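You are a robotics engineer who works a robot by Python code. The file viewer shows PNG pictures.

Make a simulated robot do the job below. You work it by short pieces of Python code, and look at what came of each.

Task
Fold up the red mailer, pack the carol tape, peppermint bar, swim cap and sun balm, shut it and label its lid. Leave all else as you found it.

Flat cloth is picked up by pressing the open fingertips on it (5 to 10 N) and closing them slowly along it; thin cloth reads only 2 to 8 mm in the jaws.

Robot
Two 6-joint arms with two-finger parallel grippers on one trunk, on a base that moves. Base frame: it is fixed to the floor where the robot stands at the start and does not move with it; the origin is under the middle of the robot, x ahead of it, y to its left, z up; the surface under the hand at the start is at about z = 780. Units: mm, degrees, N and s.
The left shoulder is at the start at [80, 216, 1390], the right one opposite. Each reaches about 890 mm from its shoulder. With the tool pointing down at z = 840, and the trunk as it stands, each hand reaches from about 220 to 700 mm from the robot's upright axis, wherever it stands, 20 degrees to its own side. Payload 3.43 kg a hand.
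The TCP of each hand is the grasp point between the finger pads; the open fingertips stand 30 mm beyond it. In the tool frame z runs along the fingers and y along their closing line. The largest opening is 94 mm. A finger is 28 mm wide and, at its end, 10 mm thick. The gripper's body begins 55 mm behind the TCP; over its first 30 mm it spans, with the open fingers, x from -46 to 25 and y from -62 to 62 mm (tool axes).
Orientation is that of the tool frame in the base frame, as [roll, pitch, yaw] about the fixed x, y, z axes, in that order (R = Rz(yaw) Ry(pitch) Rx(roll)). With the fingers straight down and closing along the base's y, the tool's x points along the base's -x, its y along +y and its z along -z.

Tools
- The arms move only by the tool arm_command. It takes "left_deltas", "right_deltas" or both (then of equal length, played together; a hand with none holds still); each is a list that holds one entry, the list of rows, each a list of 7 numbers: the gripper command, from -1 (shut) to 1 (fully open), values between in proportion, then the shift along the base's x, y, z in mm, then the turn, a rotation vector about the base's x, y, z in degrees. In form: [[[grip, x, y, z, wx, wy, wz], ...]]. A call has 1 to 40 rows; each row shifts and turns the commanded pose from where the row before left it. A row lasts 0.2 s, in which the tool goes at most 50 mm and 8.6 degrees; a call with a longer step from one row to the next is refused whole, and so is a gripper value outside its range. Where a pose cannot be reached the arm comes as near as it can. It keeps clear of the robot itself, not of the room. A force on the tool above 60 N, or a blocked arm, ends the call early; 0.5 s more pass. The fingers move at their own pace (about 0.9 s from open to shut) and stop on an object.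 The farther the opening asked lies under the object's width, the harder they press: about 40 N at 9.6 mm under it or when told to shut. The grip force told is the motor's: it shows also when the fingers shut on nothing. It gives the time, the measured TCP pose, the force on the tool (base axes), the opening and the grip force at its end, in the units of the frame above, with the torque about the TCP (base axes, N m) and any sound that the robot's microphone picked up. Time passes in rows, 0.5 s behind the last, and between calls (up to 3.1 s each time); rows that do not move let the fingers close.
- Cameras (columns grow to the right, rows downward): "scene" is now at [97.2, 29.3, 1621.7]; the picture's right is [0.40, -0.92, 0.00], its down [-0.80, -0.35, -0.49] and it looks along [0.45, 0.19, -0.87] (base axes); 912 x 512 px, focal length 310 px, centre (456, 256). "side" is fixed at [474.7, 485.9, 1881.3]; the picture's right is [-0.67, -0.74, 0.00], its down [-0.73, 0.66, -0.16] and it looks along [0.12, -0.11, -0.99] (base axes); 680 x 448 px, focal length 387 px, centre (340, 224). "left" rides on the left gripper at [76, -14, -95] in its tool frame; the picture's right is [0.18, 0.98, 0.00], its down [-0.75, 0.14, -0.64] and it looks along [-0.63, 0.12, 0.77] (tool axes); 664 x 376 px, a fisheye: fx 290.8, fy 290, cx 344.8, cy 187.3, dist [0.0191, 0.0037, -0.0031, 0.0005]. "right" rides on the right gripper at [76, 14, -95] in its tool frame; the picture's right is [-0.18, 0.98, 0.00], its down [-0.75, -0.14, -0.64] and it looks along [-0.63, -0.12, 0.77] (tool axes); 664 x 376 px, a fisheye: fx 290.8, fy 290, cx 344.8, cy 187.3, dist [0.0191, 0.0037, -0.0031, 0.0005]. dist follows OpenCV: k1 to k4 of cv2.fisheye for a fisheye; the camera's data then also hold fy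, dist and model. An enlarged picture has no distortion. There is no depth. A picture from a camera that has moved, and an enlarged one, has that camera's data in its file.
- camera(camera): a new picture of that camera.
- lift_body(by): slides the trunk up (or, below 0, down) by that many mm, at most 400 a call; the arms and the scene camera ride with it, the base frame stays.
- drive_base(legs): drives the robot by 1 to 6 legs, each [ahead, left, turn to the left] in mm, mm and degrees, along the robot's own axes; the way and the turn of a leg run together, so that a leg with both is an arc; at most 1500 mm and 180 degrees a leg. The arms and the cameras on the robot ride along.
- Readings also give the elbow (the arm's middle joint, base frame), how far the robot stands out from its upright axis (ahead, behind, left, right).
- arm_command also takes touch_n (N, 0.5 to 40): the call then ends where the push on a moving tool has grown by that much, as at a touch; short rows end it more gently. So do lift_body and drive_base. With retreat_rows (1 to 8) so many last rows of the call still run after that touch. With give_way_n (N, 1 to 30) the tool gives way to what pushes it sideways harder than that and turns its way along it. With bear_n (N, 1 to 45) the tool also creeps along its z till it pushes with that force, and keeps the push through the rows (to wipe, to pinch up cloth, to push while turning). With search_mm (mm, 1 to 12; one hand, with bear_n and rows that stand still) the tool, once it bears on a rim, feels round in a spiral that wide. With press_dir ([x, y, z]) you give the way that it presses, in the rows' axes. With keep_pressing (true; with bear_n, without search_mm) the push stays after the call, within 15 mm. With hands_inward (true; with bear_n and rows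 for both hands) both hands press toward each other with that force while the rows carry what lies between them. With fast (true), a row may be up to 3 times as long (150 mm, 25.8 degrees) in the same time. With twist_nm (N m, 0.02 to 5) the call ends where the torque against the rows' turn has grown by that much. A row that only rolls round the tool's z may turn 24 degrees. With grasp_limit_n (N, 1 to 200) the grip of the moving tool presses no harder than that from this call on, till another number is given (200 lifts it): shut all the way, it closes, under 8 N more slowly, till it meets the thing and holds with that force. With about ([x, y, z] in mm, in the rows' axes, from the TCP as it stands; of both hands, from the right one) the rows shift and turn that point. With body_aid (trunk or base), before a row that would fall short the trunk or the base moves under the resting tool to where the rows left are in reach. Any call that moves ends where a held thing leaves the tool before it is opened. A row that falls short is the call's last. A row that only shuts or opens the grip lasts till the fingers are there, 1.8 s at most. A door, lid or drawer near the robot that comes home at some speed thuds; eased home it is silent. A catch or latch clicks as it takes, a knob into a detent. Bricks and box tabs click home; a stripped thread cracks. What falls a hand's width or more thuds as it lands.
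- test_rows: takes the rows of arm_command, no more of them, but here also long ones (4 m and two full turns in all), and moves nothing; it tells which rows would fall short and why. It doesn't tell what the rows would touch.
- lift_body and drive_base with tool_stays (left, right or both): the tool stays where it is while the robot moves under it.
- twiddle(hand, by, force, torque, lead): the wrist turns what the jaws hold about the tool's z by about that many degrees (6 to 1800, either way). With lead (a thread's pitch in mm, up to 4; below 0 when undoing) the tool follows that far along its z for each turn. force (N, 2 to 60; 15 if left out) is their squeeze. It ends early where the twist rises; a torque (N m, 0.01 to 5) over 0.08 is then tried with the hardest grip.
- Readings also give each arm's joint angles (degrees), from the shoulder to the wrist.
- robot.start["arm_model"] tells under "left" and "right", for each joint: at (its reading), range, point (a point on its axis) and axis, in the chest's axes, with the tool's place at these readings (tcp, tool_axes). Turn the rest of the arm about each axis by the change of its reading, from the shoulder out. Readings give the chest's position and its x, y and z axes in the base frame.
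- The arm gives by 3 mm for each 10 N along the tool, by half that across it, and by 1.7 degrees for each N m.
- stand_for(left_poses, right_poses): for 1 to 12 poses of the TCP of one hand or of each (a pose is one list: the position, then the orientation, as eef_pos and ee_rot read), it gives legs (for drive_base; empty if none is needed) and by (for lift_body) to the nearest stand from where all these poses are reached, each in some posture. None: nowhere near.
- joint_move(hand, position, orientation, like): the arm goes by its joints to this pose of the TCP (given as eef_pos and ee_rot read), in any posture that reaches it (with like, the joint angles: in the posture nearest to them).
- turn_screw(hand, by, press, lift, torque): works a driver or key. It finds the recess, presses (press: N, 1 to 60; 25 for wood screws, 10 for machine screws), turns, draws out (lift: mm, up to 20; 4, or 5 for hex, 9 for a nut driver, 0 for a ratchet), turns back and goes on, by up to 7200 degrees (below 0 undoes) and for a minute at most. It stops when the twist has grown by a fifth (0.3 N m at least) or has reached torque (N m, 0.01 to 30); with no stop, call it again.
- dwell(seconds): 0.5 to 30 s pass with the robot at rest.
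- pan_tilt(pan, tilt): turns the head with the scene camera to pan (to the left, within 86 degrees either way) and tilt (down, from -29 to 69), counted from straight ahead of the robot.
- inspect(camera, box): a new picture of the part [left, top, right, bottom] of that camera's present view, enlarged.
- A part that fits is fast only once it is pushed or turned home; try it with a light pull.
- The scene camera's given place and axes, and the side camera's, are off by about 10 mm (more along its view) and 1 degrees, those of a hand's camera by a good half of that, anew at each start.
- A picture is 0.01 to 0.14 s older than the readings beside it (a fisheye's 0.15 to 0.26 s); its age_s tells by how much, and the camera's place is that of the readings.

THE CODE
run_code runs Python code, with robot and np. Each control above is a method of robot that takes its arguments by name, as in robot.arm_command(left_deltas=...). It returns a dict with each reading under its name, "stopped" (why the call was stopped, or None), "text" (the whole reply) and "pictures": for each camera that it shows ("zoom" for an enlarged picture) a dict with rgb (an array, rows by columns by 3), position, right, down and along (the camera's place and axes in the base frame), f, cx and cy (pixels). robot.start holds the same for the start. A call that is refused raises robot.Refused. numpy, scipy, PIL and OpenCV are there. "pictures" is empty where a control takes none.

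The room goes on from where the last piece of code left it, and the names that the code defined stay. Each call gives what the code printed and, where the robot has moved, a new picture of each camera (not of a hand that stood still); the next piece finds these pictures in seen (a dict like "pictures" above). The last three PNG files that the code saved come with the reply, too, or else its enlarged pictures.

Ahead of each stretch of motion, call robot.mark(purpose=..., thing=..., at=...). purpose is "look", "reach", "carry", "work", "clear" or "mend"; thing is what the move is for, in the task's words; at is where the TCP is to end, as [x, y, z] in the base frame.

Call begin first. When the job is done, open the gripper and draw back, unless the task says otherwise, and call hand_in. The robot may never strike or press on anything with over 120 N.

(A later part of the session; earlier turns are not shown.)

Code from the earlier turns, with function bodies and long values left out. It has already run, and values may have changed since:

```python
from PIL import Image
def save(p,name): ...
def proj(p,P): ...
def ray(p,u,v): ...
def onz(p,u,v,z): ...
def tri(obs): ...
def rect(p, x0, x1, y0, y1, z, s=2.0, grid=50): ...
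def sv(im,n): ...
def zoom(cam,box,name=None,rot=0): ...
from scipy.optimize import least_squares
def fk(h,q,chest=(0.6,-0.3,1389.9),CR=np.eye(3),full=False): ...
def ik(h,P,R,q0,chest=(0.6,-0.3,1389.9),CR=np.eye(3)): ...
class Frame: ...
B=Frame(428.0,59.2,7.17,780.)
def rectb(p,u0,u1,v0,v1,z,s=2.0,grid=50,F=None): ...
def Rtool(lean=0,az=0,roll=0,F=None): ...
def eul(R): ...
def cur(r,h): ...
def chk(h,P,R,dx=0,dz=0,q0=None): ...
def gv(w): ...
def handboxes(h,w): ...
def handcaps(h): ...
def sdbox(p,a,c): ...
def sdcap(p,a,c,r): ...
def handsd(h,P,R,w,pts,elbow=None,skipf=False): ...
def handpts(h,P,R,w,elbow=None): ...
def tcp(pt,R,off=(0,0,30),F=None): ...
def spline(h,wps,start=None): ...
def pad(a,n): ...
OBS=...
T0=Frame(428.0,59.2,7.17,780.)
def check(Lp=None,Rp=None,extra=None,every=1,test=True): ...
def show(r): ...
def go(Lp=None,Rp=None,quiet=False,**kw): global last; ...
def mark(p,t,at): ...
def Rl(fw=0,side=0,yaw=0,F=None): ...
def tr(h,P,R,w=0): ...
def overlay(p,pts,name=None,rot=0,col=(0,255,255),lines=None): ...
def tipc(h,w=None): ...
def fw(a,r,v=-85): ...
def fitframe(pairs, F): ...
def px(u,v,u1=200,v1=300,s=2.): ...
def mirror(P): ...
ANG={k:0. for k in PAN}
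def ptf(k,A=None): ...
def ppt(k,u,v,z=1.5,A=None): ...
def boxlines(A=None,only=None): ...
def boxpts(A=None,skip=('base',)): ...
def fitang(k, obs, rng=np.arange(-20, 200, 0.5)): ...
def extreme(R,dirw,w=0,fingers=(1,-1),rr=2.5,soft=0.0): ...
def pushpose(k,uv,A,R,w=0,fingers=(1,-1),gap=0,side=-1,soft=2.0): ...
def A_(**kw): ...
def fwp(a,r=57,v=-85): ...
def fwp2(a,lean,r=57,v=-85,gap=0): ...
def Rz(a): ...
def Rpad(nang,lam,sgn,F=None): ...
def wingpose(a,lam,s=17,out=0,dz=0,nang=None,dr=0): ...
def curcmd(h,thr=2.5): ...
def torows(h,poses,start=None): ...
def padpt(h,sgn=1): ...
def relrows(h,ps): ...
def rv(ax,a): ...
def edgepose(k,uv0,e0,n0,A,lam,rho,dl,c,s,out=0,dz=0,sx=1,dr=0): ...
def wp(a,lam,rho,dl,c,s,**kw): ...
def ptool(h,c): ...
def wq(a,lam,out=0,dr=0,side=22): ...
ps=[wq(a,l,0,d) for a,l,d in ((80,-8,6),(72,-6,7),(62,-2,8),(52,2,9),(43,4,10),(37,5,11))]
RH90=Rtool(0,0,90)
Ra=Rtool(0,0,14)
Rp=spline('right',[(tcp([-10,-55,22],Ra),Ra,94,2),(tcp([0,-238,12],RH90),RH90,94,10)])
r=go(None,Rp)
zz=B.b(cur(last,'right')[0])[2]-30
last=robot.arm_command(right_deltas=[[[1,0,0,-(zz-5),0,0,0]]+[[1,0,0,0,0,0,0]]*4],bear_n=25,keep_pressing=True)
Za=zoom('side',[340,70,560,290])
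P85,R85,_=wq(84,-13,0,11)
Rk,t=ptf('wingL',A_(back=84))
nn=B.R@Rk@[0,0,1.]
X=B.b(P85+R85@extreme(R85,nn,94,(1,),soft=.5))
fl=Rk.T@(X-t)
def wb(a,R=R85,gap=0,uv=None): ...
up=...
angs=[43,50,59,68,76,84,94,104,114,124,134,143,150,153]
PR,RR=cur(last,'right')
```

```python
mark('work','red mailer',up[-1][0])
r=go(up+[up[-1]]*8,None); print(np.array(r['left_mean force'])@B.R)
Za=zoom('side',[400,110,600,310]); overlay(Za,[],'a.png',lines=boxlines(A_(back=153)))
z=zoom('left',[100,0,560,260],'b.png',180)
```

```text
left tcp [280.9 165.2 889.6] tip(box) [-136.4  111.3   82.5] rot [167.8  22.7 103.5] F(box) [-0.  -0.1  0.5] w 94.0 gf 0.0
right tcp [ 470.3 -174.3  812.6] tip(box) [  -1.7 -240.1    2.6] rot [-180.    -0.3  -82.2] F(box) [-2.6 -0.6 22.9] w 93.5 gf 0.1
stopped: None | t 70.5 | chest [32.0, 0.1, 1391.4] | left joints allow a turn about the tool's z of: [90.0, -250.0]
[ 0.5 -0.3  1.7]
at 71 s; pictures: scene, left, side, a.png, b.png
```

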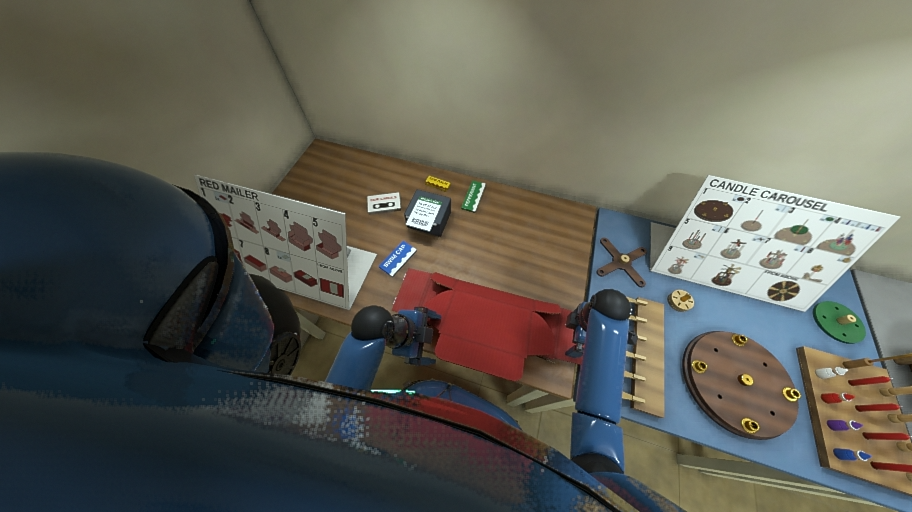

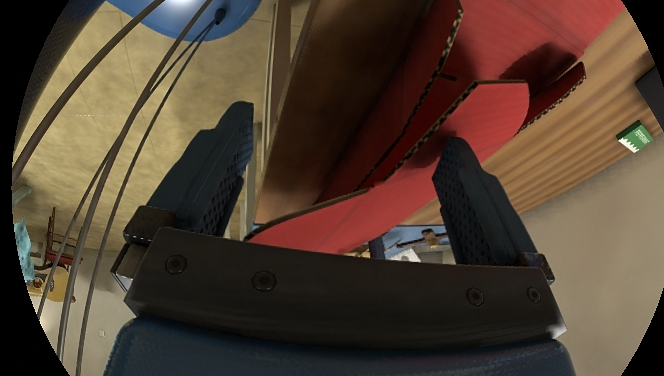

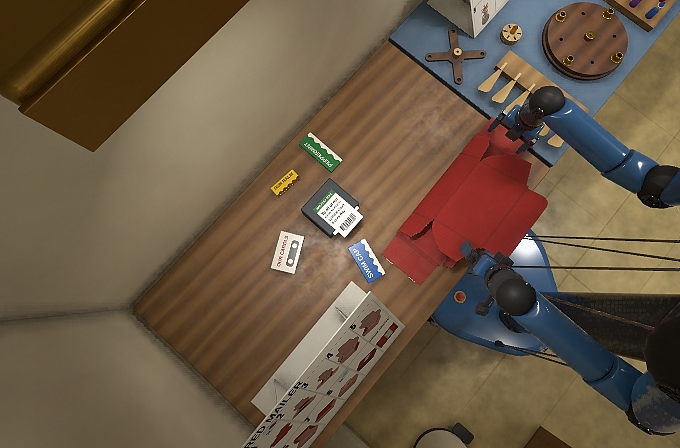

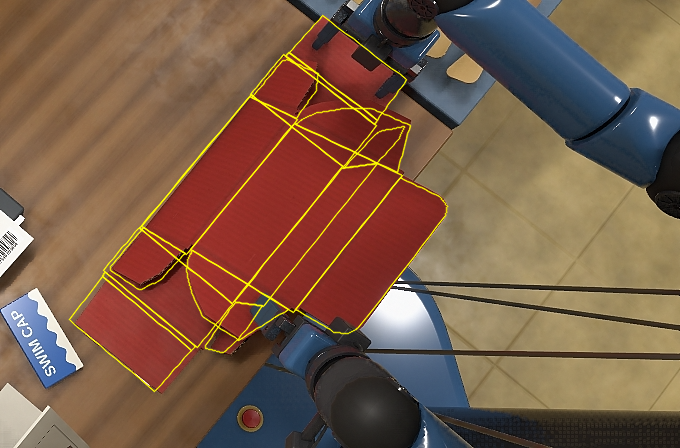

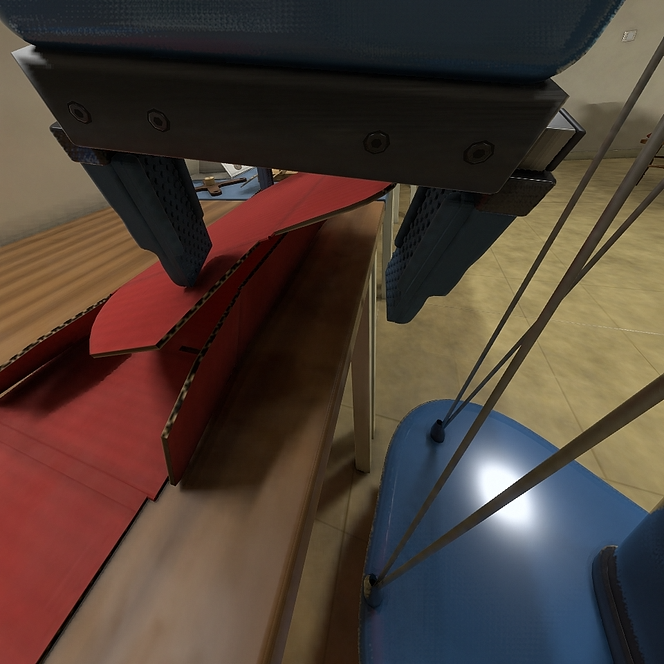

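```python
go([wb(156)]*15,None,quiet=True)
dn=[wb(a) for a in (152,143,132,120,108,96,86,77,70,64,60)]
mark('clear','red mailer',dn[-1][0])
check(dn,None)
r=go(dn+[dn[-1]]*2,None); print(np.array(r['left_mean force'])@B.R)
Za=zoom('side',[360,80,570,300]); overlay(Za,[],'a.png',lines=boxlines(A_(back=70)))
z=zoom('left',[370,70,540,230],'b.png',180)
sv(rectb(Za,-150,200,-300,300,2.5,2.0,F=T0),'c.png')
```

```text
left n 11 ikerr 0.0 qmin [   7.8  -40.3    0.   110.2   20.9 -107.4  -82.8] qmax [ 11.1   5.1   0.  139.9  22.3 -80.1 -72.2] dq 7.6 step 39.0 0.2
   {}
   hands apart 280 at 5
    every row is in reach
left tcp [537.6 218.1 952.9] tip(box) [124.7 129.3 145.7] rot [168.8  22.6 103.9] F(box) [0.5 0.  0.1] w 94.0 gf 0.1
right tcp [ 470.3 -174.3  812.6] tip(box) [  -1.7 -240.1    2.6] rot [-180.    -0.3  -82.2] F(box) [-1.6 -0.9 23.9] w 93.6 gf 0.1
stopped: None | t 76.9 | chest [32.1, 0.2, 1391.4] | left joints allow a turn about the tool's z of: [90.0, -250.0]
[0.3 0.2 0.2]
at 77 s; pictures: scene, left, side, a.png, b.png, c.png
```

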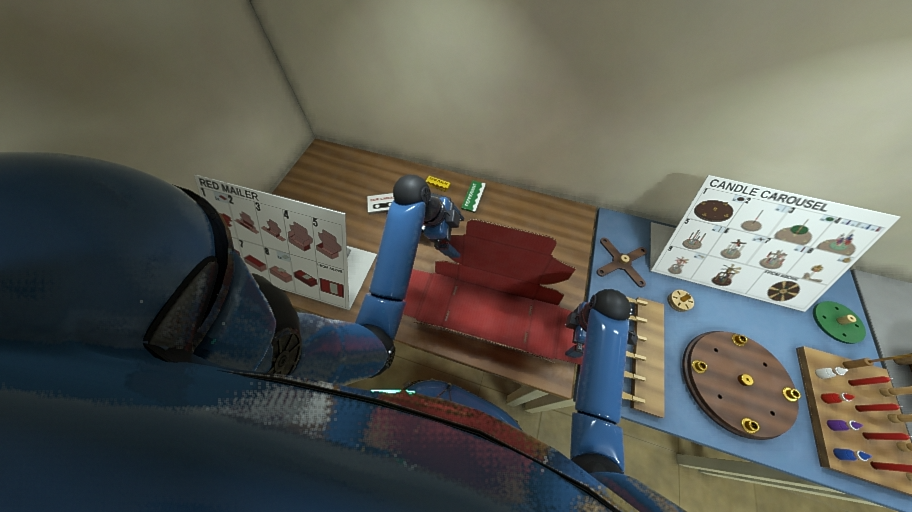

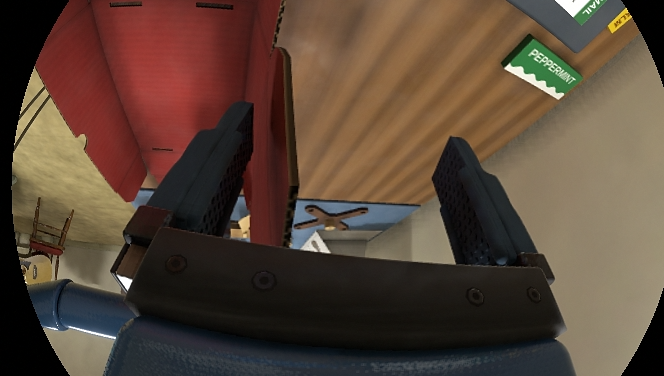

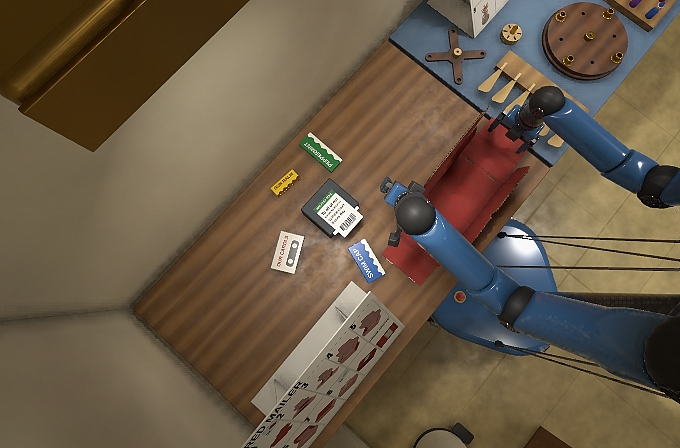

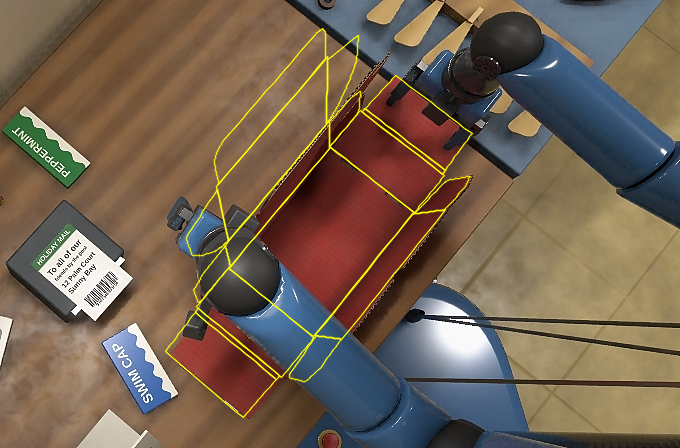

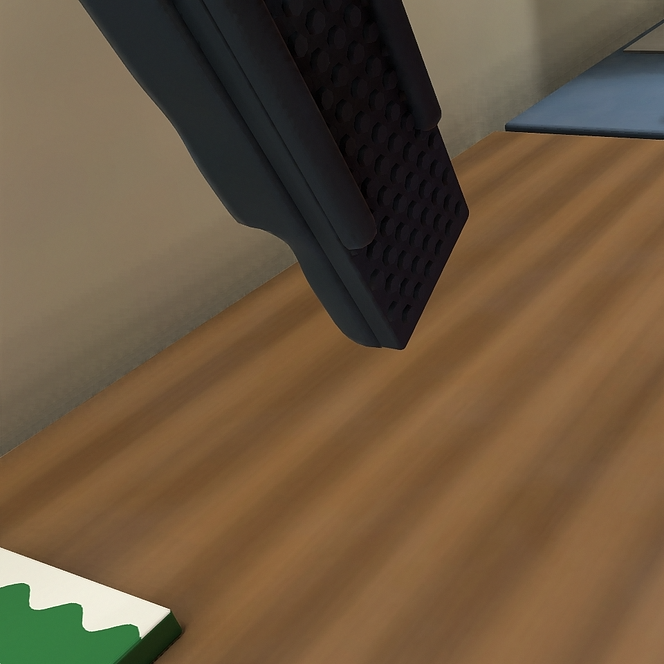

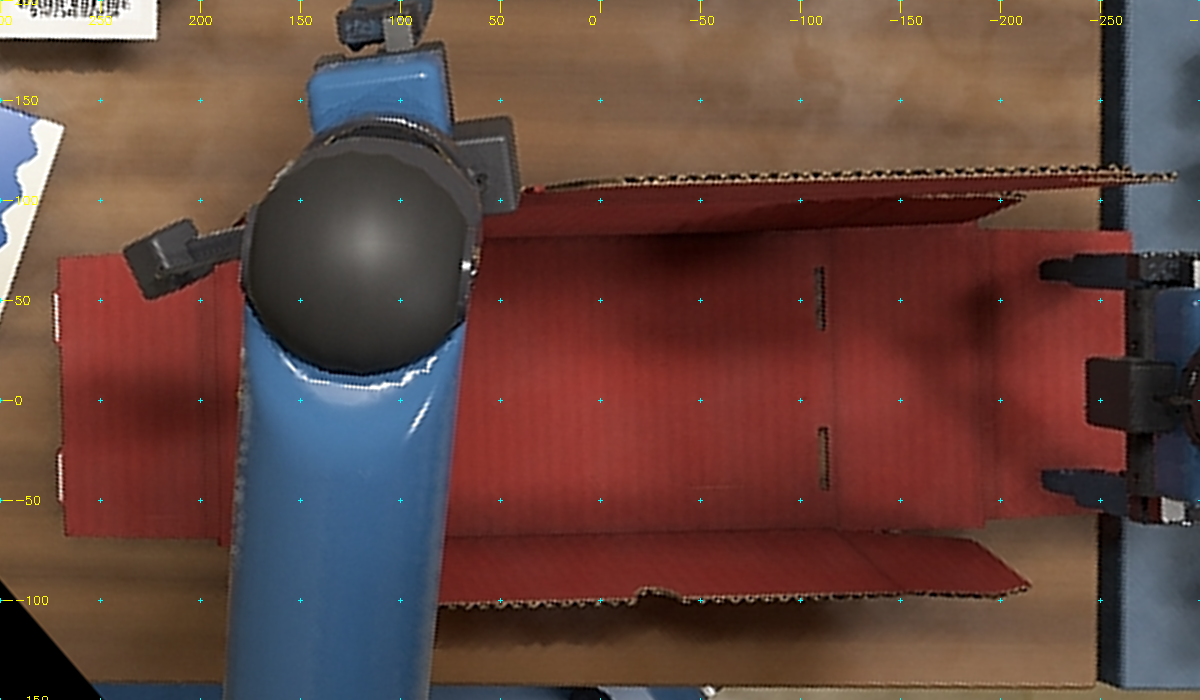

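```python
q=lambda a,b:px(a,b,200)
fitframe([((69.5,268.5),q(60,257)),((-69.5,268.5),q(65,536)),((69.5,-268.5),q(1130,234)),((40,-111.5),q(820,298.5)),((-40,-111.5),q(823.5,458.5))],B)
z1=zoom('side',[455,105,515,165]); Image.fromarray(z1['rgb']).save('a.png')
z2=zoom('scene',[440,205,600,330]); overlay(z2,[],'b.png',lines=boxlines(A_(back=84)))
z3=zoom('left',[60,0,360,260]); overlay(z3,[],'c.png',180,lines=boxlines(A_(back=84)))
```

```text
frame [435.8  60.9] 8.47 in T0 [7.9 0.7 0. ] res 1.0
at 77 s; pictures: a.png, b.png, c.png
```

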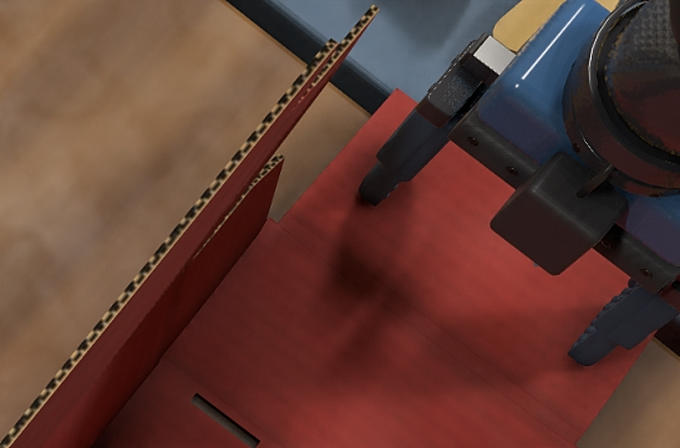

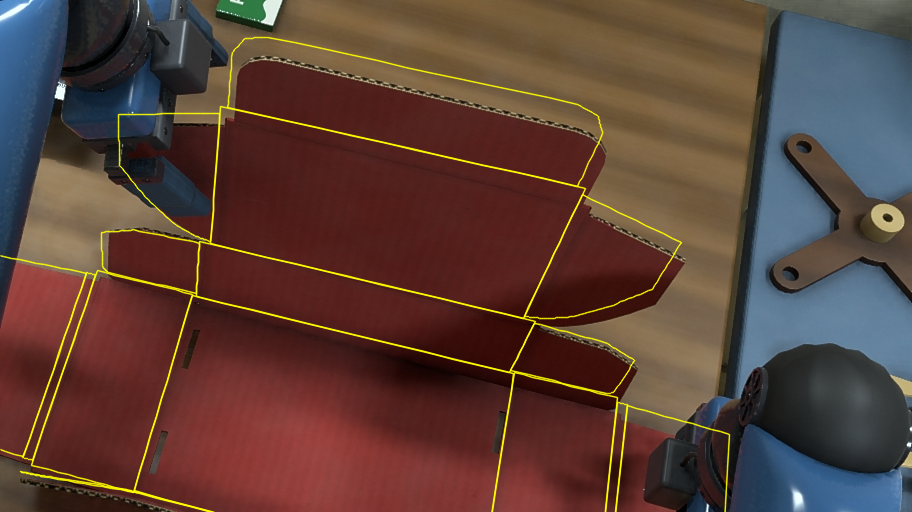

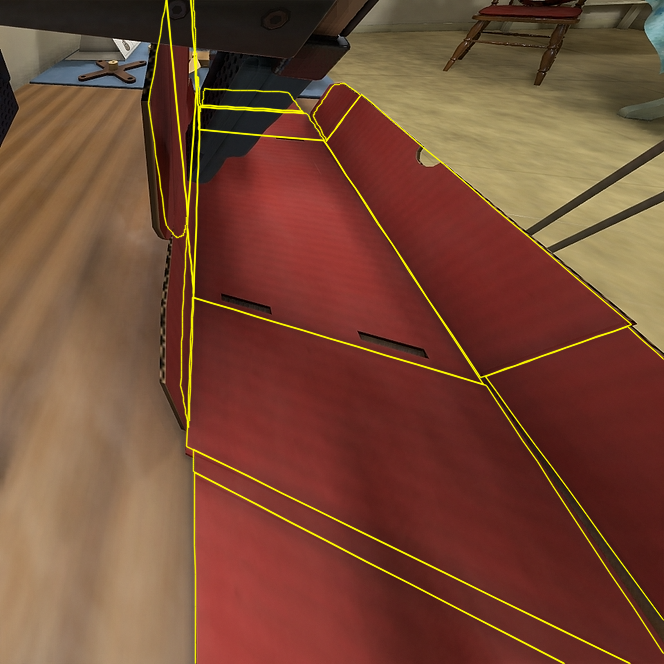

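```python
def fitmulti(keys,obs):
    def f(x):
        A=dict(ANG); A.update(dict(zip(keys,x)))
        return np.concatenate([proj(p,B.w(ppt(k,uv[0],uv[1],1.5,A)))-np.array(q_) for p,k,uv,q_ in obs])
    s=least_squares(f,[ANG[k] for k in keys]); print(dict(zip(keys,s.x.round(1))),'res',s.fun.round(0)); return dict(zip(keys,s.x))
ANG['back']=82
print(fitmulti(['back','lid','beR'],[(z1,'wingR',(266,-170.5),(375,7)),(z1,'flap',(352,-100),(333,41)),(z1,'beR',(130,-186),(282,157)),(z1,'back',(148.5,-115),(195,257))]))
PL,RLc=cur(last,'left')
print([B.b(PL+RLc@[x,-47,30]) for x in (-14,14)])
z=zoom('left',[215,60,335,250],'a.png',180)
```

```text
{'back': np.float64(78.7), 'lid': np.float64(8.0), 'beR': np.float64(-1.7)} res [  3.   0.   3.  -6.   1.  -2. -10.  13.]
{'back': np.float64(78.65472788456562), 'lid': np.float64(8.047429142015474), 'beR': np.float64(-1.7243084685386776)}
[array([ 86.4, 109. , 142.7]), array([ 84. , 134.8, 131.9])]
at 77 s; pictures: a.png
```

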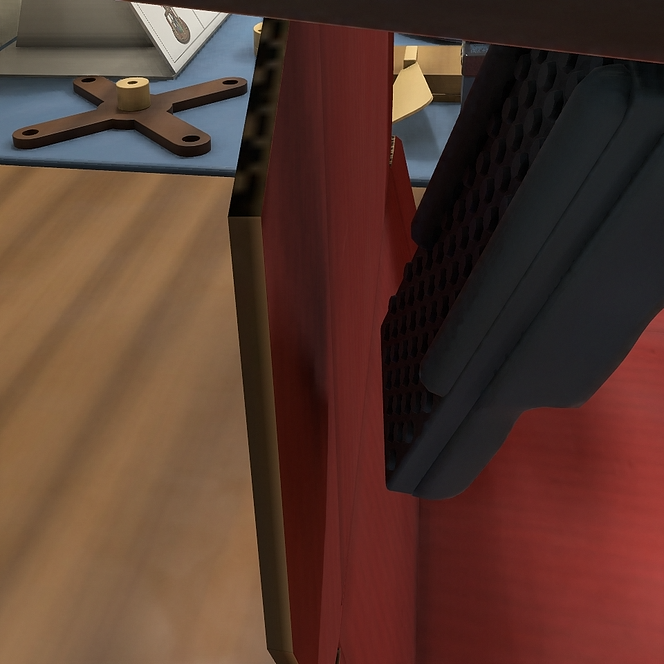

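```python
ANG.update(back=79.5,lid=7,beL=-5,beR=-3)
OBS['cap']=([25,262,0],[160,360,14])
def Ru(fw,inw,s):
    """closing along u, camera outward on side s (+1 left); tip leans forward fw and inward inw"""
    a=np.tan(np.radians(fw)); b=np.tan(np.radians(inw))
    return Rtool(np.degrees(np.arctan(np.hypot(a,b))),np.degrees(np.arctan2(-s*b,a)),-90*s)
def tipzmin(P,R,w): return min(B.b(P+R@[x,y*(w/2+t_),30])[2] for x in (14,-14) for y in (1,-1) for t_ in (0,8))
def earpose(k,th,R,w,fing,r=52,gap=0,zmin=9,h=14,A=None):
    s=1 if k[-1]=='L' else -1; f=1 if k[0]=='b' else -1
    A=dict(A or ANG); A[k]=th
    for i in range(4):
        P=pushpose(k,(f*(76+h),s*(115+r)),A,R,w,fing,gap=gap,soft=2.5); d=zmin-tipzmin(P,R,w)
        if d>0.2: h+=d
    return (P,R,w)
def farfinger(R): return (1,) if (B.R.T@R[:,1])[0]>0 else (-1,)
def backear(s,w=60):
    k='be'+('L' if s==1 else 'R')
    sch=[(-12,-14,35),(5,-12,35),(22,-8,33),(40,-3,29),(58,2,24),(76,6,19),(94,9,14),(112,11,10),(130,12,7),(147,12,5),(161,12,3),(171,12,3),(176,12,3)]
    out=[]
    for th,f_,i_ in sch:
        R=Ru(f_,i_,s); out.append(earpose(k,th,R,w,farfinger(R)))
    return out,[x[0] for x in sch],k
seq,ths,k=backear(1)
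P0,R0=cur(last,'left'); Rs=seq[0][1]
ap=spline('left',[(P0+B.R@[-22,30,4],R0,94,2),(P0+B.R@[-30,78,-5],Ru(0,30,1),90,2),(seq[0][0]+B.R@[4,45,55],Ru(-11,34,1),72,2),(seq[0][0]+B.R@[2,8,10],Rs,60,2)])
full=ap+seq; tt=[-5]*len(ap)+[max(t,-5) for t in ths]
check(full,None,extra=lambda i:boxpts(A_(beL=tt[i])))
for p in seq: print(B.b(p[0]+p[1]@[0,0,30]),round(tipzmin(*p),1))
```

```text
left n 21 ikerr 10.0 qmin [ -14.8  -16.4    0.    77.7   -2.  -115.  -101.5] qmax [ 27.1  10.5   0.  114.1  32.6 -82.3 -66.7] dq 9.1 step 37.9 8.1
   {'card': (-4, 5), 'table': (8, 16), 'front': (27, 15), 'back': (6, 20), 'lid': (16, 20), 'flap': (28, 0), 'feL': (27, 15), 'beL': (1, 18), 'wingL': (9, 8), 'outL': (8, 13), 'stripL': (10, 10), 'inL': (15, 10)}
   hands apart 212 at 20
    left hand would fall short: row 4 (row 4: joint 5 at its end (1 is at the shoulder); short by 8.0 mm and 3.0 degrees; another posture of the arm reaches the last pose; with body_aid the robot looks for a place from which the rows are in reach)
[ 62.  160.3  24.4] 8.9
[ 46.9 172.4  23.3] 8.9
[ 31.  173.9  20.9] 8.9
[ 15.7 167.1  17.5] 9.0
[  3.7 155.8  15.9] 9.0
[ -3.8 141.4  17.3] 9.0
[ -6.6 125.4  18.1] 8.9
[ -4.6 110.1  18.5] 8.9
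[ 2.3 95.8 18.4] 8.9
[12.5 84.7 17.9] 8.9
[23.  77.4 17.5] 8.9
[31.3 70.7 17.4] 8.8
[36.  66.  17.4] 8.8
at 77 s; pictures: scene, side
```

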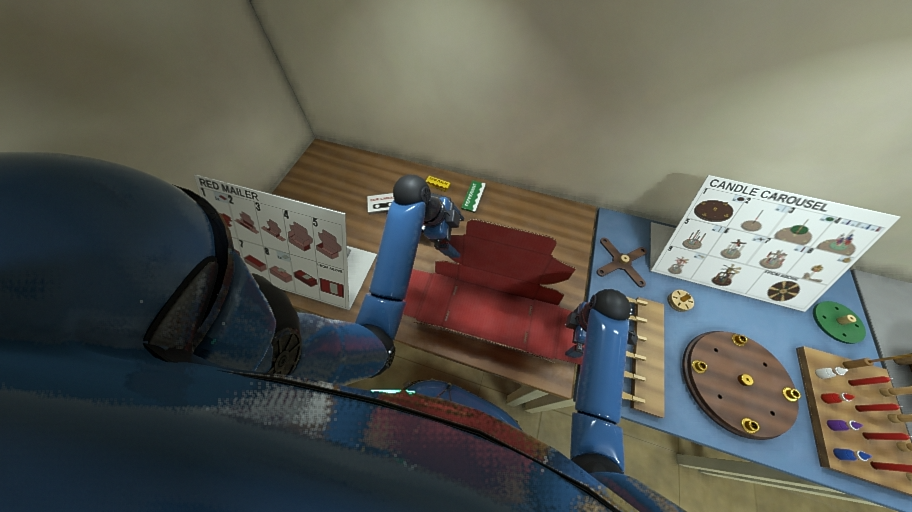

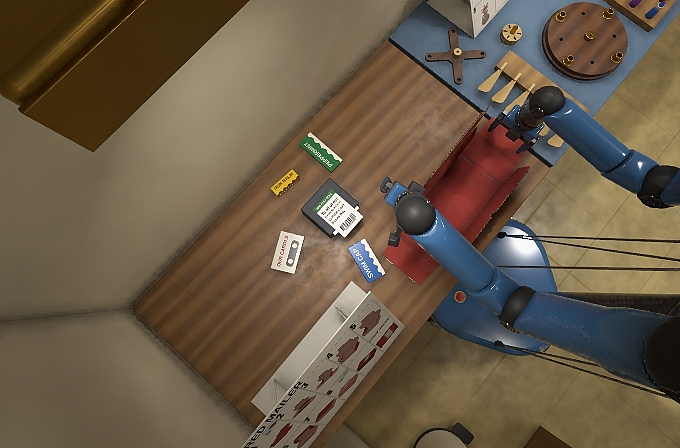

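```python
OBS['card']=([10,374,0],[60,900,270]); OBS['cardmid']=([-40,374,0],[10,900,200]); OBS['cardlow']=([-120,374,0],[-40,900,120])
def backear(s,w=60):
    k='be'+('L' if s==1 else 'R')
    sch=[(-12,-12,32,57),(5,-10,31,57),(22,-7,29,56),(40,-3,26,55),(58,2,22,54),(76,6,18,53),(94,9,14,52),(112,11,10,52),(130,12,7,52),(147,12,5,52),(161,12,3,52),(171,12,3,52),(176,12,3,52)]
    out=[]
    for th,f_,i_,r_ in sch:
        R=Ru(f_,i_,s); out.append(earpose(k,th,R,w,farfinger(R),r=r_))
    return out,[x[0] for x in sch],k
seq,ths,k=backear(1); Rs=seq[0][1]
R1=Ru(8,24,1); R2=Ru(2,27,1); R3=Ru(-7,30,1)
ap=spline('left',[(tcp([100,170,140],R1),R1,94,3),(tcp([84,184,95],R2),R2,88,2),(tcp([70,178,48],R3),R3,70,2),(seq[0][0],Rs,60,2)])
full=ap+seq[1:]; tt=[-5]*len(ap)+[max(t,-5) for t in ths[1:]]
check(full,None,extra=lambda i:boxpts(A_(beL=tt[i])))
print([round(handsd('left',*p,boxpts()['wingL']).min()) for p in full],[round(handsd('left',*p,boxpts()['beL']).min()) for p in ap])
```

```text
left n 21 ikerr 0.0 qmin [ -14.8  -16.4    0.    80.2   -2.  -109.6 -100.5] qmax [ 23.1   9.    0.  111.5  29.3 -82.3 -66.7] dq 7.2 step 28.8 6.1
   {'card': (31, 5), 'table': (8, 16), 'cardmid': (37, 10), 'front': (27, 15), 'back': (6, 20), 'lid': (16, 20), 'flap': (27, 0), 'feL': (27, 15), 'beL': (1, 18), 'wingL': (8, 7), 'outL': (7, 10), 'stripL': (7, 10), 'inL': (11, 10)}
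   hands apart 212 at 20
    every row is in reach
[14, 27, 38, 29, 21, 16, 14, 8, 9, 20, 31, 30, 36, 47, 53, 54, 49, 39, 29, 22, 20] [65, 69, 75, 70, 51, 26, 14, 11, 8]
at 77 s; pictures: scene, side
```

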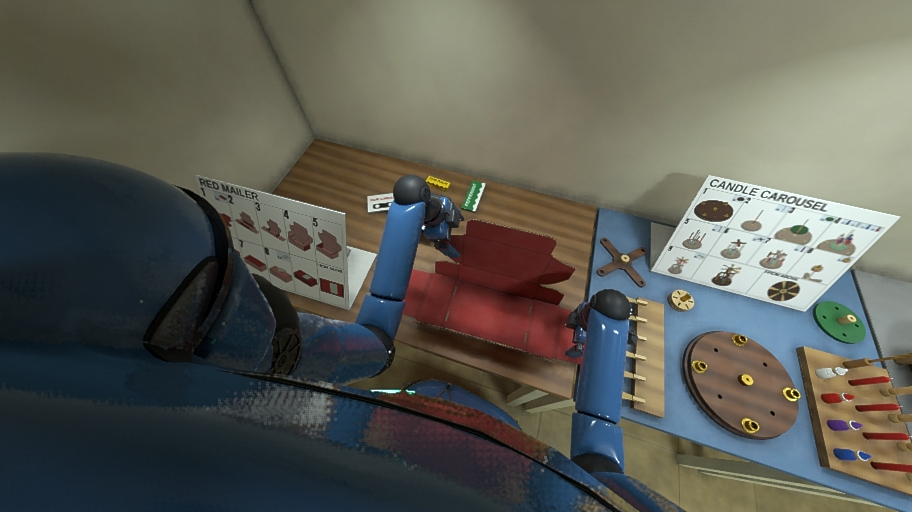

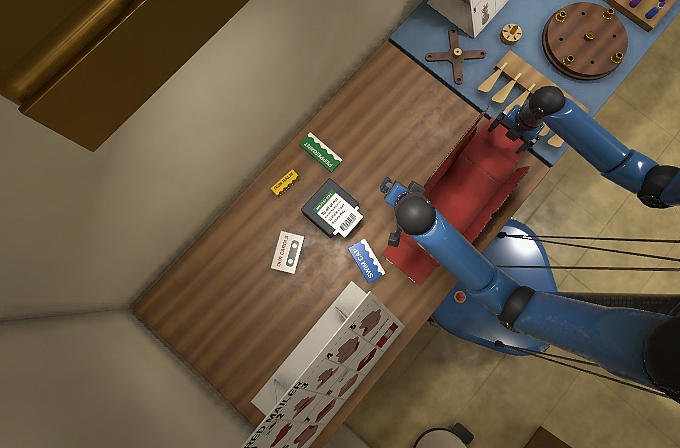

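```python
mark('reach','red mailer',seq[0][0])
go(ap,None,quiet=True); print(np.array(last['left_ft_force'])@B.R,last['stopped'])
mark('work','red mailer',seq[-1][0])
r=go(seq[1:11]+[seq[10]]*2,None); print(np.array(r['left_mean force'])@B.R)
z3=zoom('left',[330,20,640,260]); overlay(z3,[],'c.png',180,lines=boxlines(A_(beL=161),['beL','back','base']))
Za=zoom('side',[370,100,560,300]); overlay(Za,[],'a.png',lines=boxlines(A_(beL=161)))
```

```text
[-0.7  0.7  0.3] None
left tcp [439.7 142.7 823.8] tip(box) [22.2 79.  14.5] rot [168.    2.6  98.3] F(box) [-0.2  0.6  0.7] w 59.9 gf 0.1
right tcp [ 470.3 -174.3  812.6] tip(box) [  -0.5 -237.9    2.6] rot [-180.    -0.3  -82.3] F(box) [-2.2 -2.1 23.3] w 93.3 gf 0.0
stopped: None | t 81.6 | chest [31.9, 0.2, 1391.4] | left joints allow a turn about the tool's z of: [100.0, -240.0]
[-0.5  0.1 -0.7]
at 82 s; pictures: scene, left, side, c.png, a.png
```

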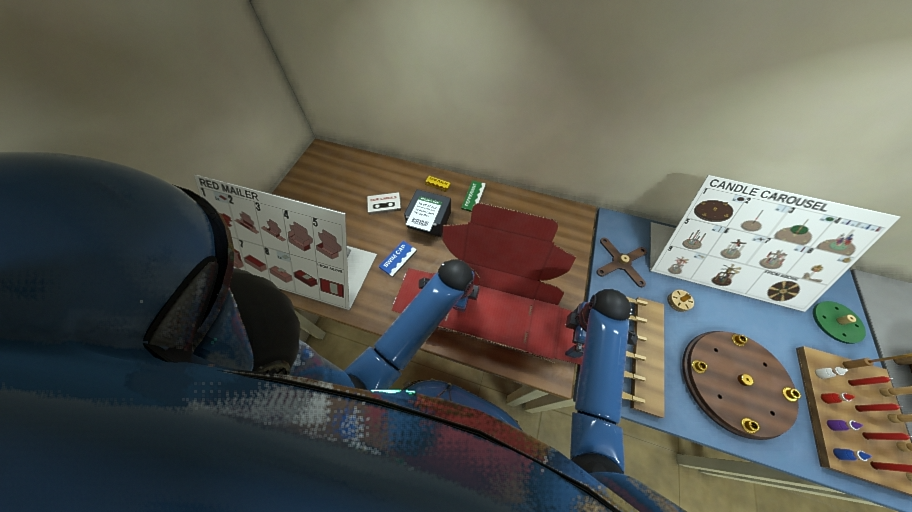

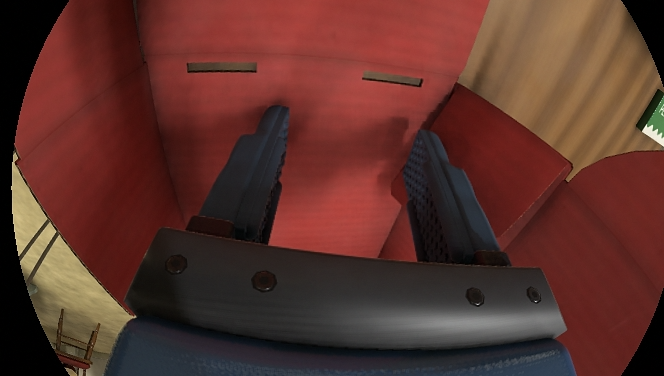

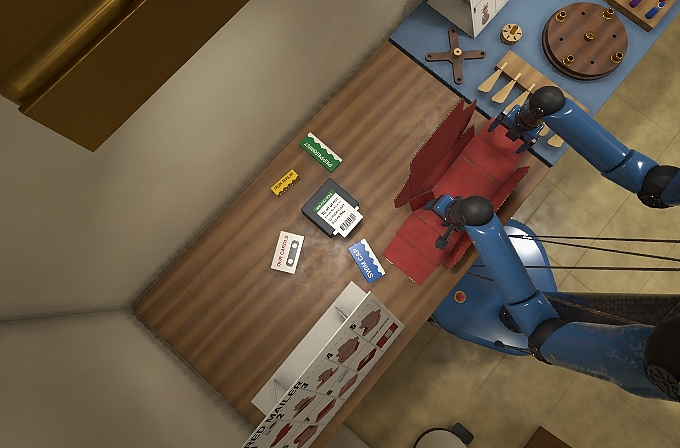

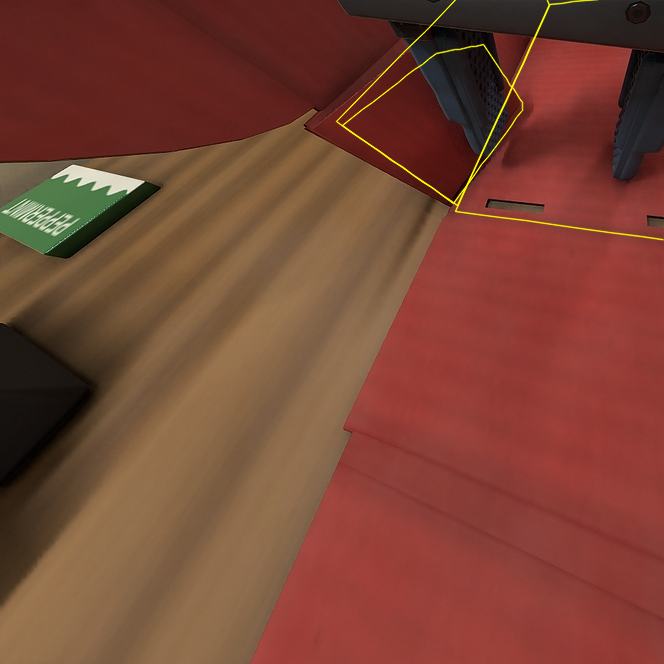

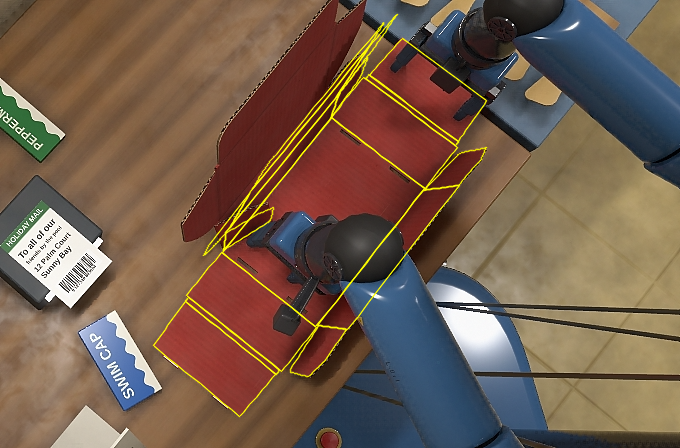

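```python
r=go(seq[11:]+[seq[-1]]*8,None,quiet=True); print(np.array(r['left_mean force'])@B.R)
z3=zoom('left',[370,60,600,270]); overlay(z3,[],'c.png',180)
def earback(k,s,w,sch,fing=None):
    out=[]
    for th,f_,i_,r_ in sch:
        R=Ru(f_,i_,s); out.append(earpose(k,th,R,w,fing or farfinger(R),r=r_))
    return out
bk=earback('beL',1,60,[(165,12,3,52),(146,12,4,52),(124,12,6,53),(102,12,8,55),(82,12,10,58),(66,12,12,62)])
mark('clear','red mailer',bk[-1][0])
r=go(bk+[bk[-1]],None)
Za=zoom('side',[370,100,560,300]); overlay(Za,[],'a.png',lines=boxlines(A_(beL=80)))
z3=zoom('left',[330,20,640,280]); overlay(z3,[],'b.png',180,lines=boxlines(A_(beL=80),['beL','back','base']))
```

```text
[-0.6 -0.  -0.2]
left tcp [401.7 215.5 827.8] tip(box) [ -4.9 151.8  19.1] rot [168.2  11.8  97. ] F(box) [ 0.2 -1.2  0.3] w 60.2 gf 0.1
right tcp [ 470.3 -174.3  812.6] tip(box) [  -0.5 -237.9    2.6] rot [-180.    -0.3  -82.3] F(box) [-2.1 -1.7 25.2] w 93.3 gf 0.1
stopped: None | t 85.5 | chest [32.1, 0.2, 1391.4] | left joints allow a turn about the tool's z of: [80.0, -260.0]
at 86 s; pictures: scene, left, side, c.png, a.png, b.png
```

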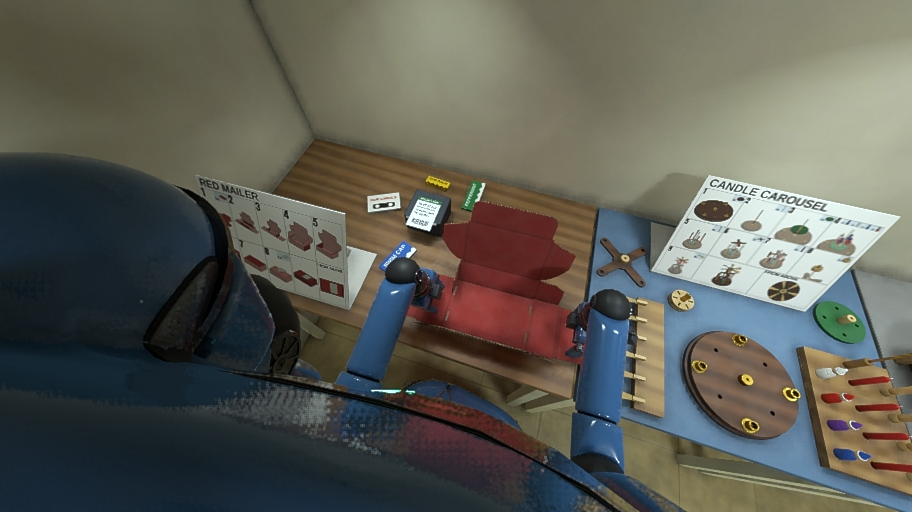

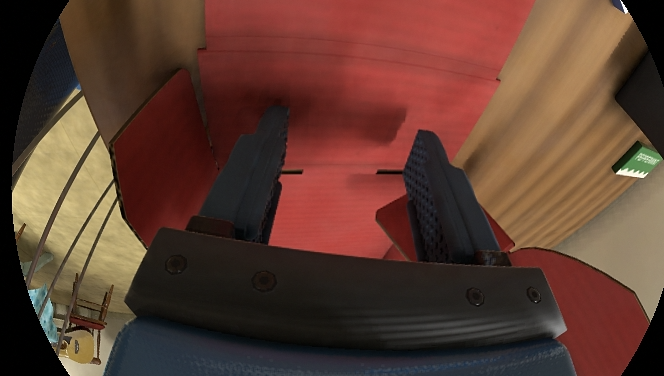

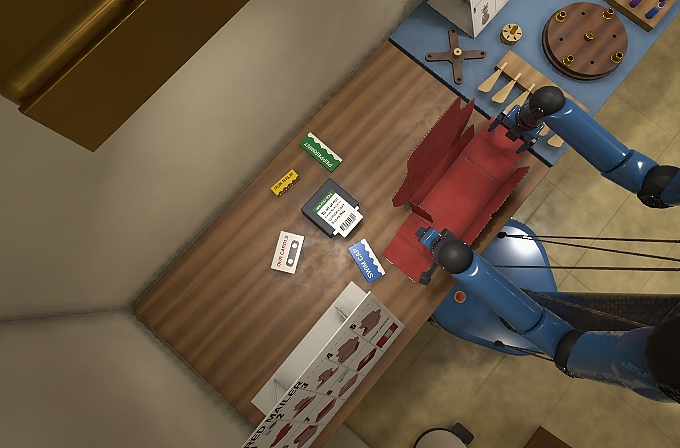

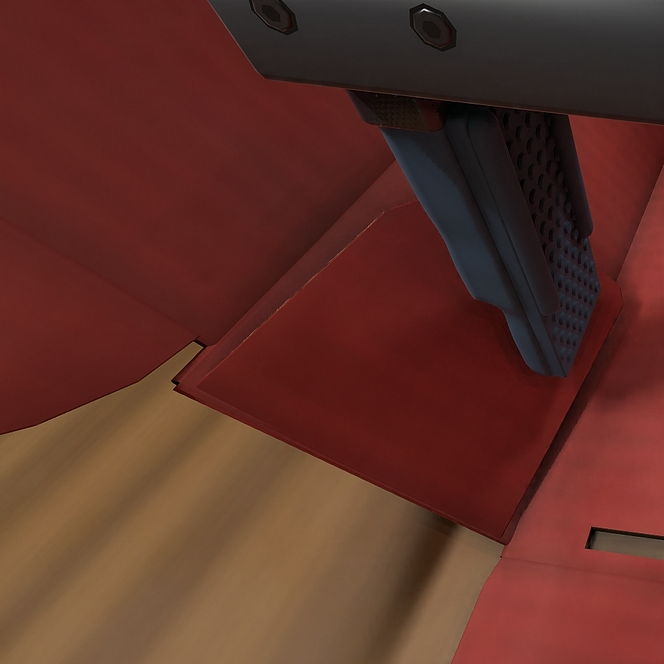

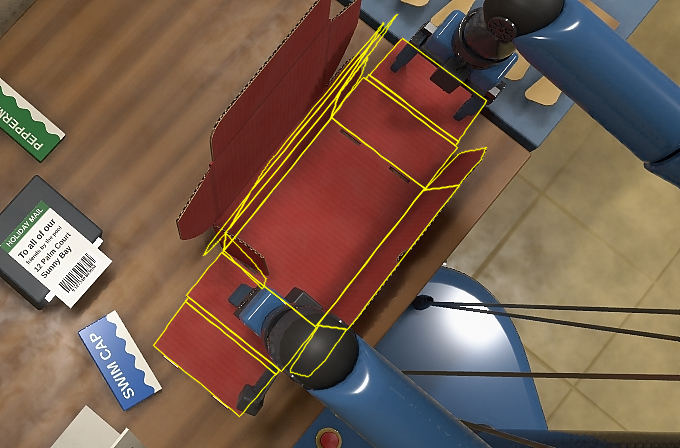

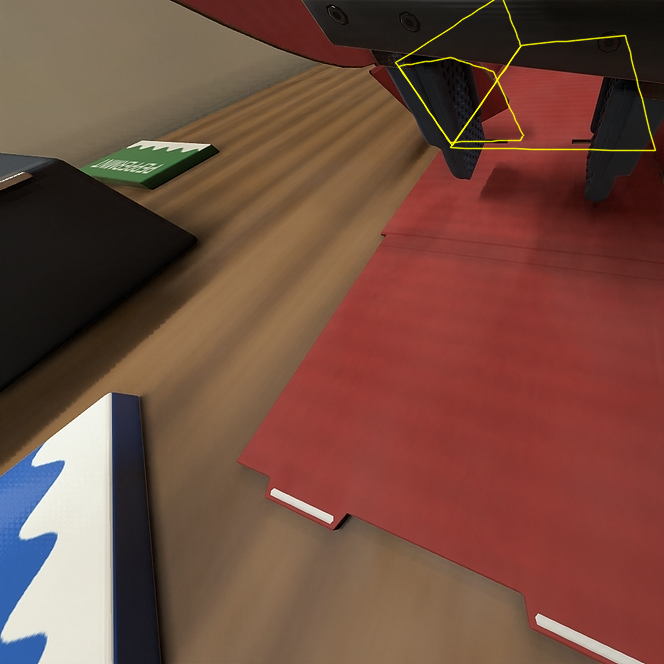

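```python
z1=zoom('side',[395,175,445,235],'a.png')
ANG.update(back=62,beL=93)
def frontear(s):
    k='fe'+('L' if s==1 else 'R'); R=Ru(0,0,s); ff=farfinger(R); out=[]; As=[]
    for th,fa,w,r_,gap in ((0,75,94,54,24),(5,82,94,54,8),(20,88,94,54,2),(38,90,94,54,0),(57,88,94,54,0),(76,84,94,54,0),(95,80,88,54,0),(113,78,74,54,0),(131,80,57,54,0),(148,85,38,53,0),(162,89,22,52,0),(172,90,13,52,0)):
        A=A_(front=fa); p=earpose(k,th,R,w,ff,r=r_,gap=gap,zmin=14,h=14,A=A); out.append(p); A[k]=th; As.append(A)
    return out,As
seq,As=frontear(1)
RLv=Ru(0,0,1)
ap=spline('left',[(tcp([-22,196,18],Ru(7,7,1)),Ru(7,7,1),70,2),(tcp([-90,210,16],RLv),RLv,90,2),(tcp([-160,200,15],RLv),RLv,94,2),(seq[0][0],RLv,94,2)])
full=ap+seq[1:]; AA=[ANG]*len(ap)+As[1:]
check(full,None,extra=lambda i:boxpts(AA[i]))
for p in seq:
    c=B.b(p[0]+p[1]@[0,0,30]); print(c,'A pad',round(c[0]+p[2]/2,1),'B pad',round(c[0]-p[2]/2,1))
print([round(handsd('left',*p,boxpts()['feL']).min()) for p in ap])
```

```text
left n 19 ikerr 0.0 qmin [-21.6 -35.6   0.  111.4  -0.1 -97.3 -95.2] qmax [ 14.1 -15.5   0.  123.9   9.8 -86.6 -59.9] dq 7.8 step 42.8 4.9
   {'table': (9, 0), 'front': (3, 17), 'feL': (-2, 9), 'beL': (31, 13), 'outL': (9, 0), 'stripL': (9, 0), 'inL': (10, 1)}
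   hands apart 213 at 18
    every row is in reach
[-163.5  169.    14. ] A pad -116.5 B pad -210.5
[-140.5  174.3   14. ] A pad -93.5 B pad -187.5
[-118.4  178.7   14. ] A pad -71.4 B pad -165.4
[-100.1  171.9   14. ] A pad -53.1 B pad -147.1
[-87.  159.8  14.5] A pad -40.0 B pad -134.0
[-79.  143.9  18.3] A pad -32.0 B pad -126.0
[-73.9 126.   22.2] A pad -29.9 B pad -117.9
[-69.6 109.6  23.4] A pad -32.6 B pad -106.6
[-67.3  94.6  20.4] A pad -38.8 B pad -95.8
[-67.5  83.9  15.7] A pad -48.5 B pad -86.5
[-69.6  77.3  14. ] A pad -58.6 B pad -80.6
[-73.1  70.7  14. ] A pad -66.6 B pad -79.6
[28, 17, 4, 40, 10, 2, 3, 4]
at 86 s; pictures: scene, side, a.png
```

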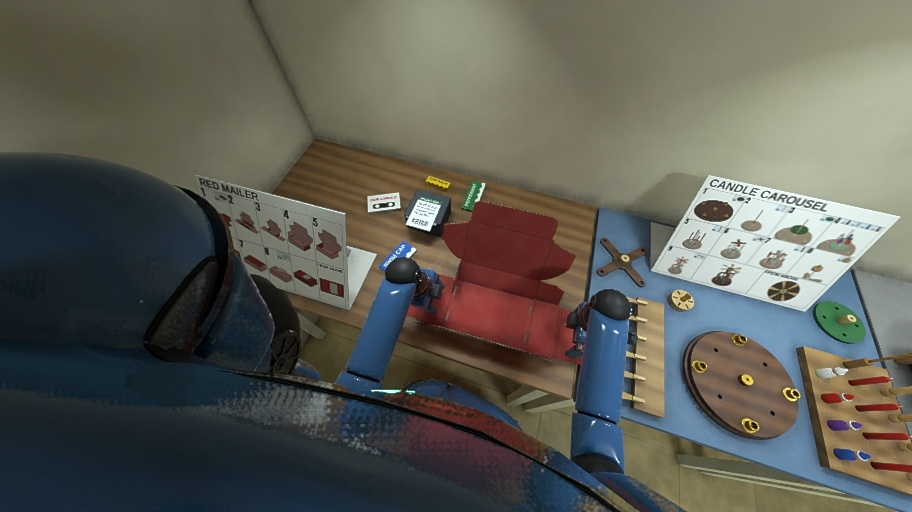

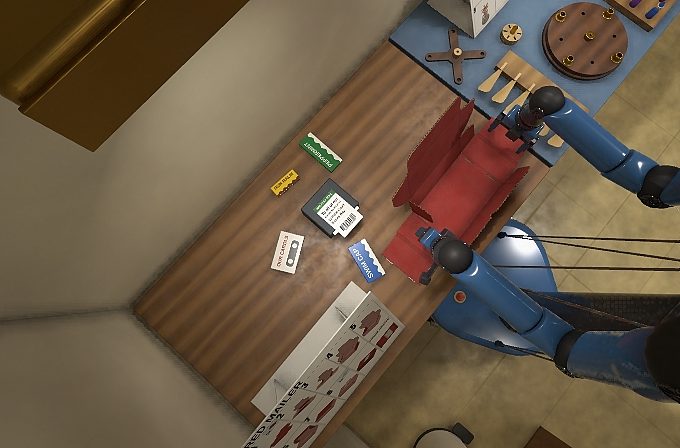

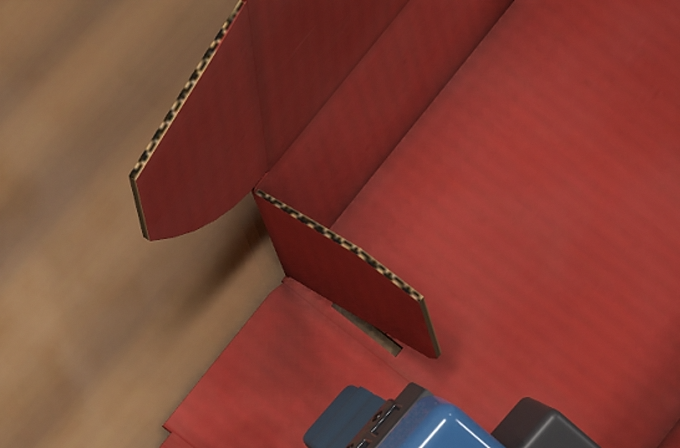

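```python
s0=(seq[0][0]+B.R@[-4,4,0],RLv,94)
ap=spline('left',[(tcp([-16,204,18],Ru(7,7,1)),Ru(7,7,1),66,2),(tcp([-95,213,16],RLv),RLv,88,2),(tcp([-166,207,15],RLv),RLv,94,2),s0+(2,)])
mid=[( (s0[0]+seq[1][0])/2+B.R@[0,-2,0],RLv,94)]
full=ap+mid+seq[1:]; AA=[ANG]*(len(ap)+1)+As[1:]
check(full,None,extra=lambda i:boxpts(AA[i]))
print([round(handsd('left',*p,boxpts()['feL']).min()) for p in ap])
mark('work','red mailer',seq[-1][0])
r=go(full[:-4]+[full[-5]],None); 
Za=zoom('side',[390,170,520,300]); overlay(Za,[],'a.png',lines=boxlines(As[-5],['front','feL','base']))
```

```text
left n 20 ikerr 0.0 qmin [-21.6 -36.5   0.  111.4  -0.1 -97.3 -96.8] qmax [ 15.8 -15.5   0.  124.4   9.9 -86.8 -59.9] dq 8.7 step 44.2 4.9
   {'table': (10, 0), 'front': (3, 18), 'feL': (-6, 8), 'beL': (31, 14), 'outL': (8, 0), 'stripL': (8, 0), 'inL': (10, 1)}
   hands apart 213 at 19
    every row is in reach
[32, 25, 9, 37, 13, 11, 8, 8]
left tcp [348.7 160.5 832.1] tip(box) [-71.4 111.5  22.1] rot [179.9  -0.4  98.6] F(box) [0.4 0.8 0.6] w 73.5 gf 0.2
right tcp [ 470.4 -174.2  812.6] tip(box) [  -0.4 -237.8    2.6] rot [-180.    -0.3  -82.3] F(box) [-2.3 -1.2 26.6] w 93.3 gf 0.1
stopped: None | t 89.2 | chest [31.7, 0.4, 1391.4] | left joints allow a turn about the tool's z of: [100.0, -240.0]
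at 89 s; pictures: scene, left, side, a.png
```

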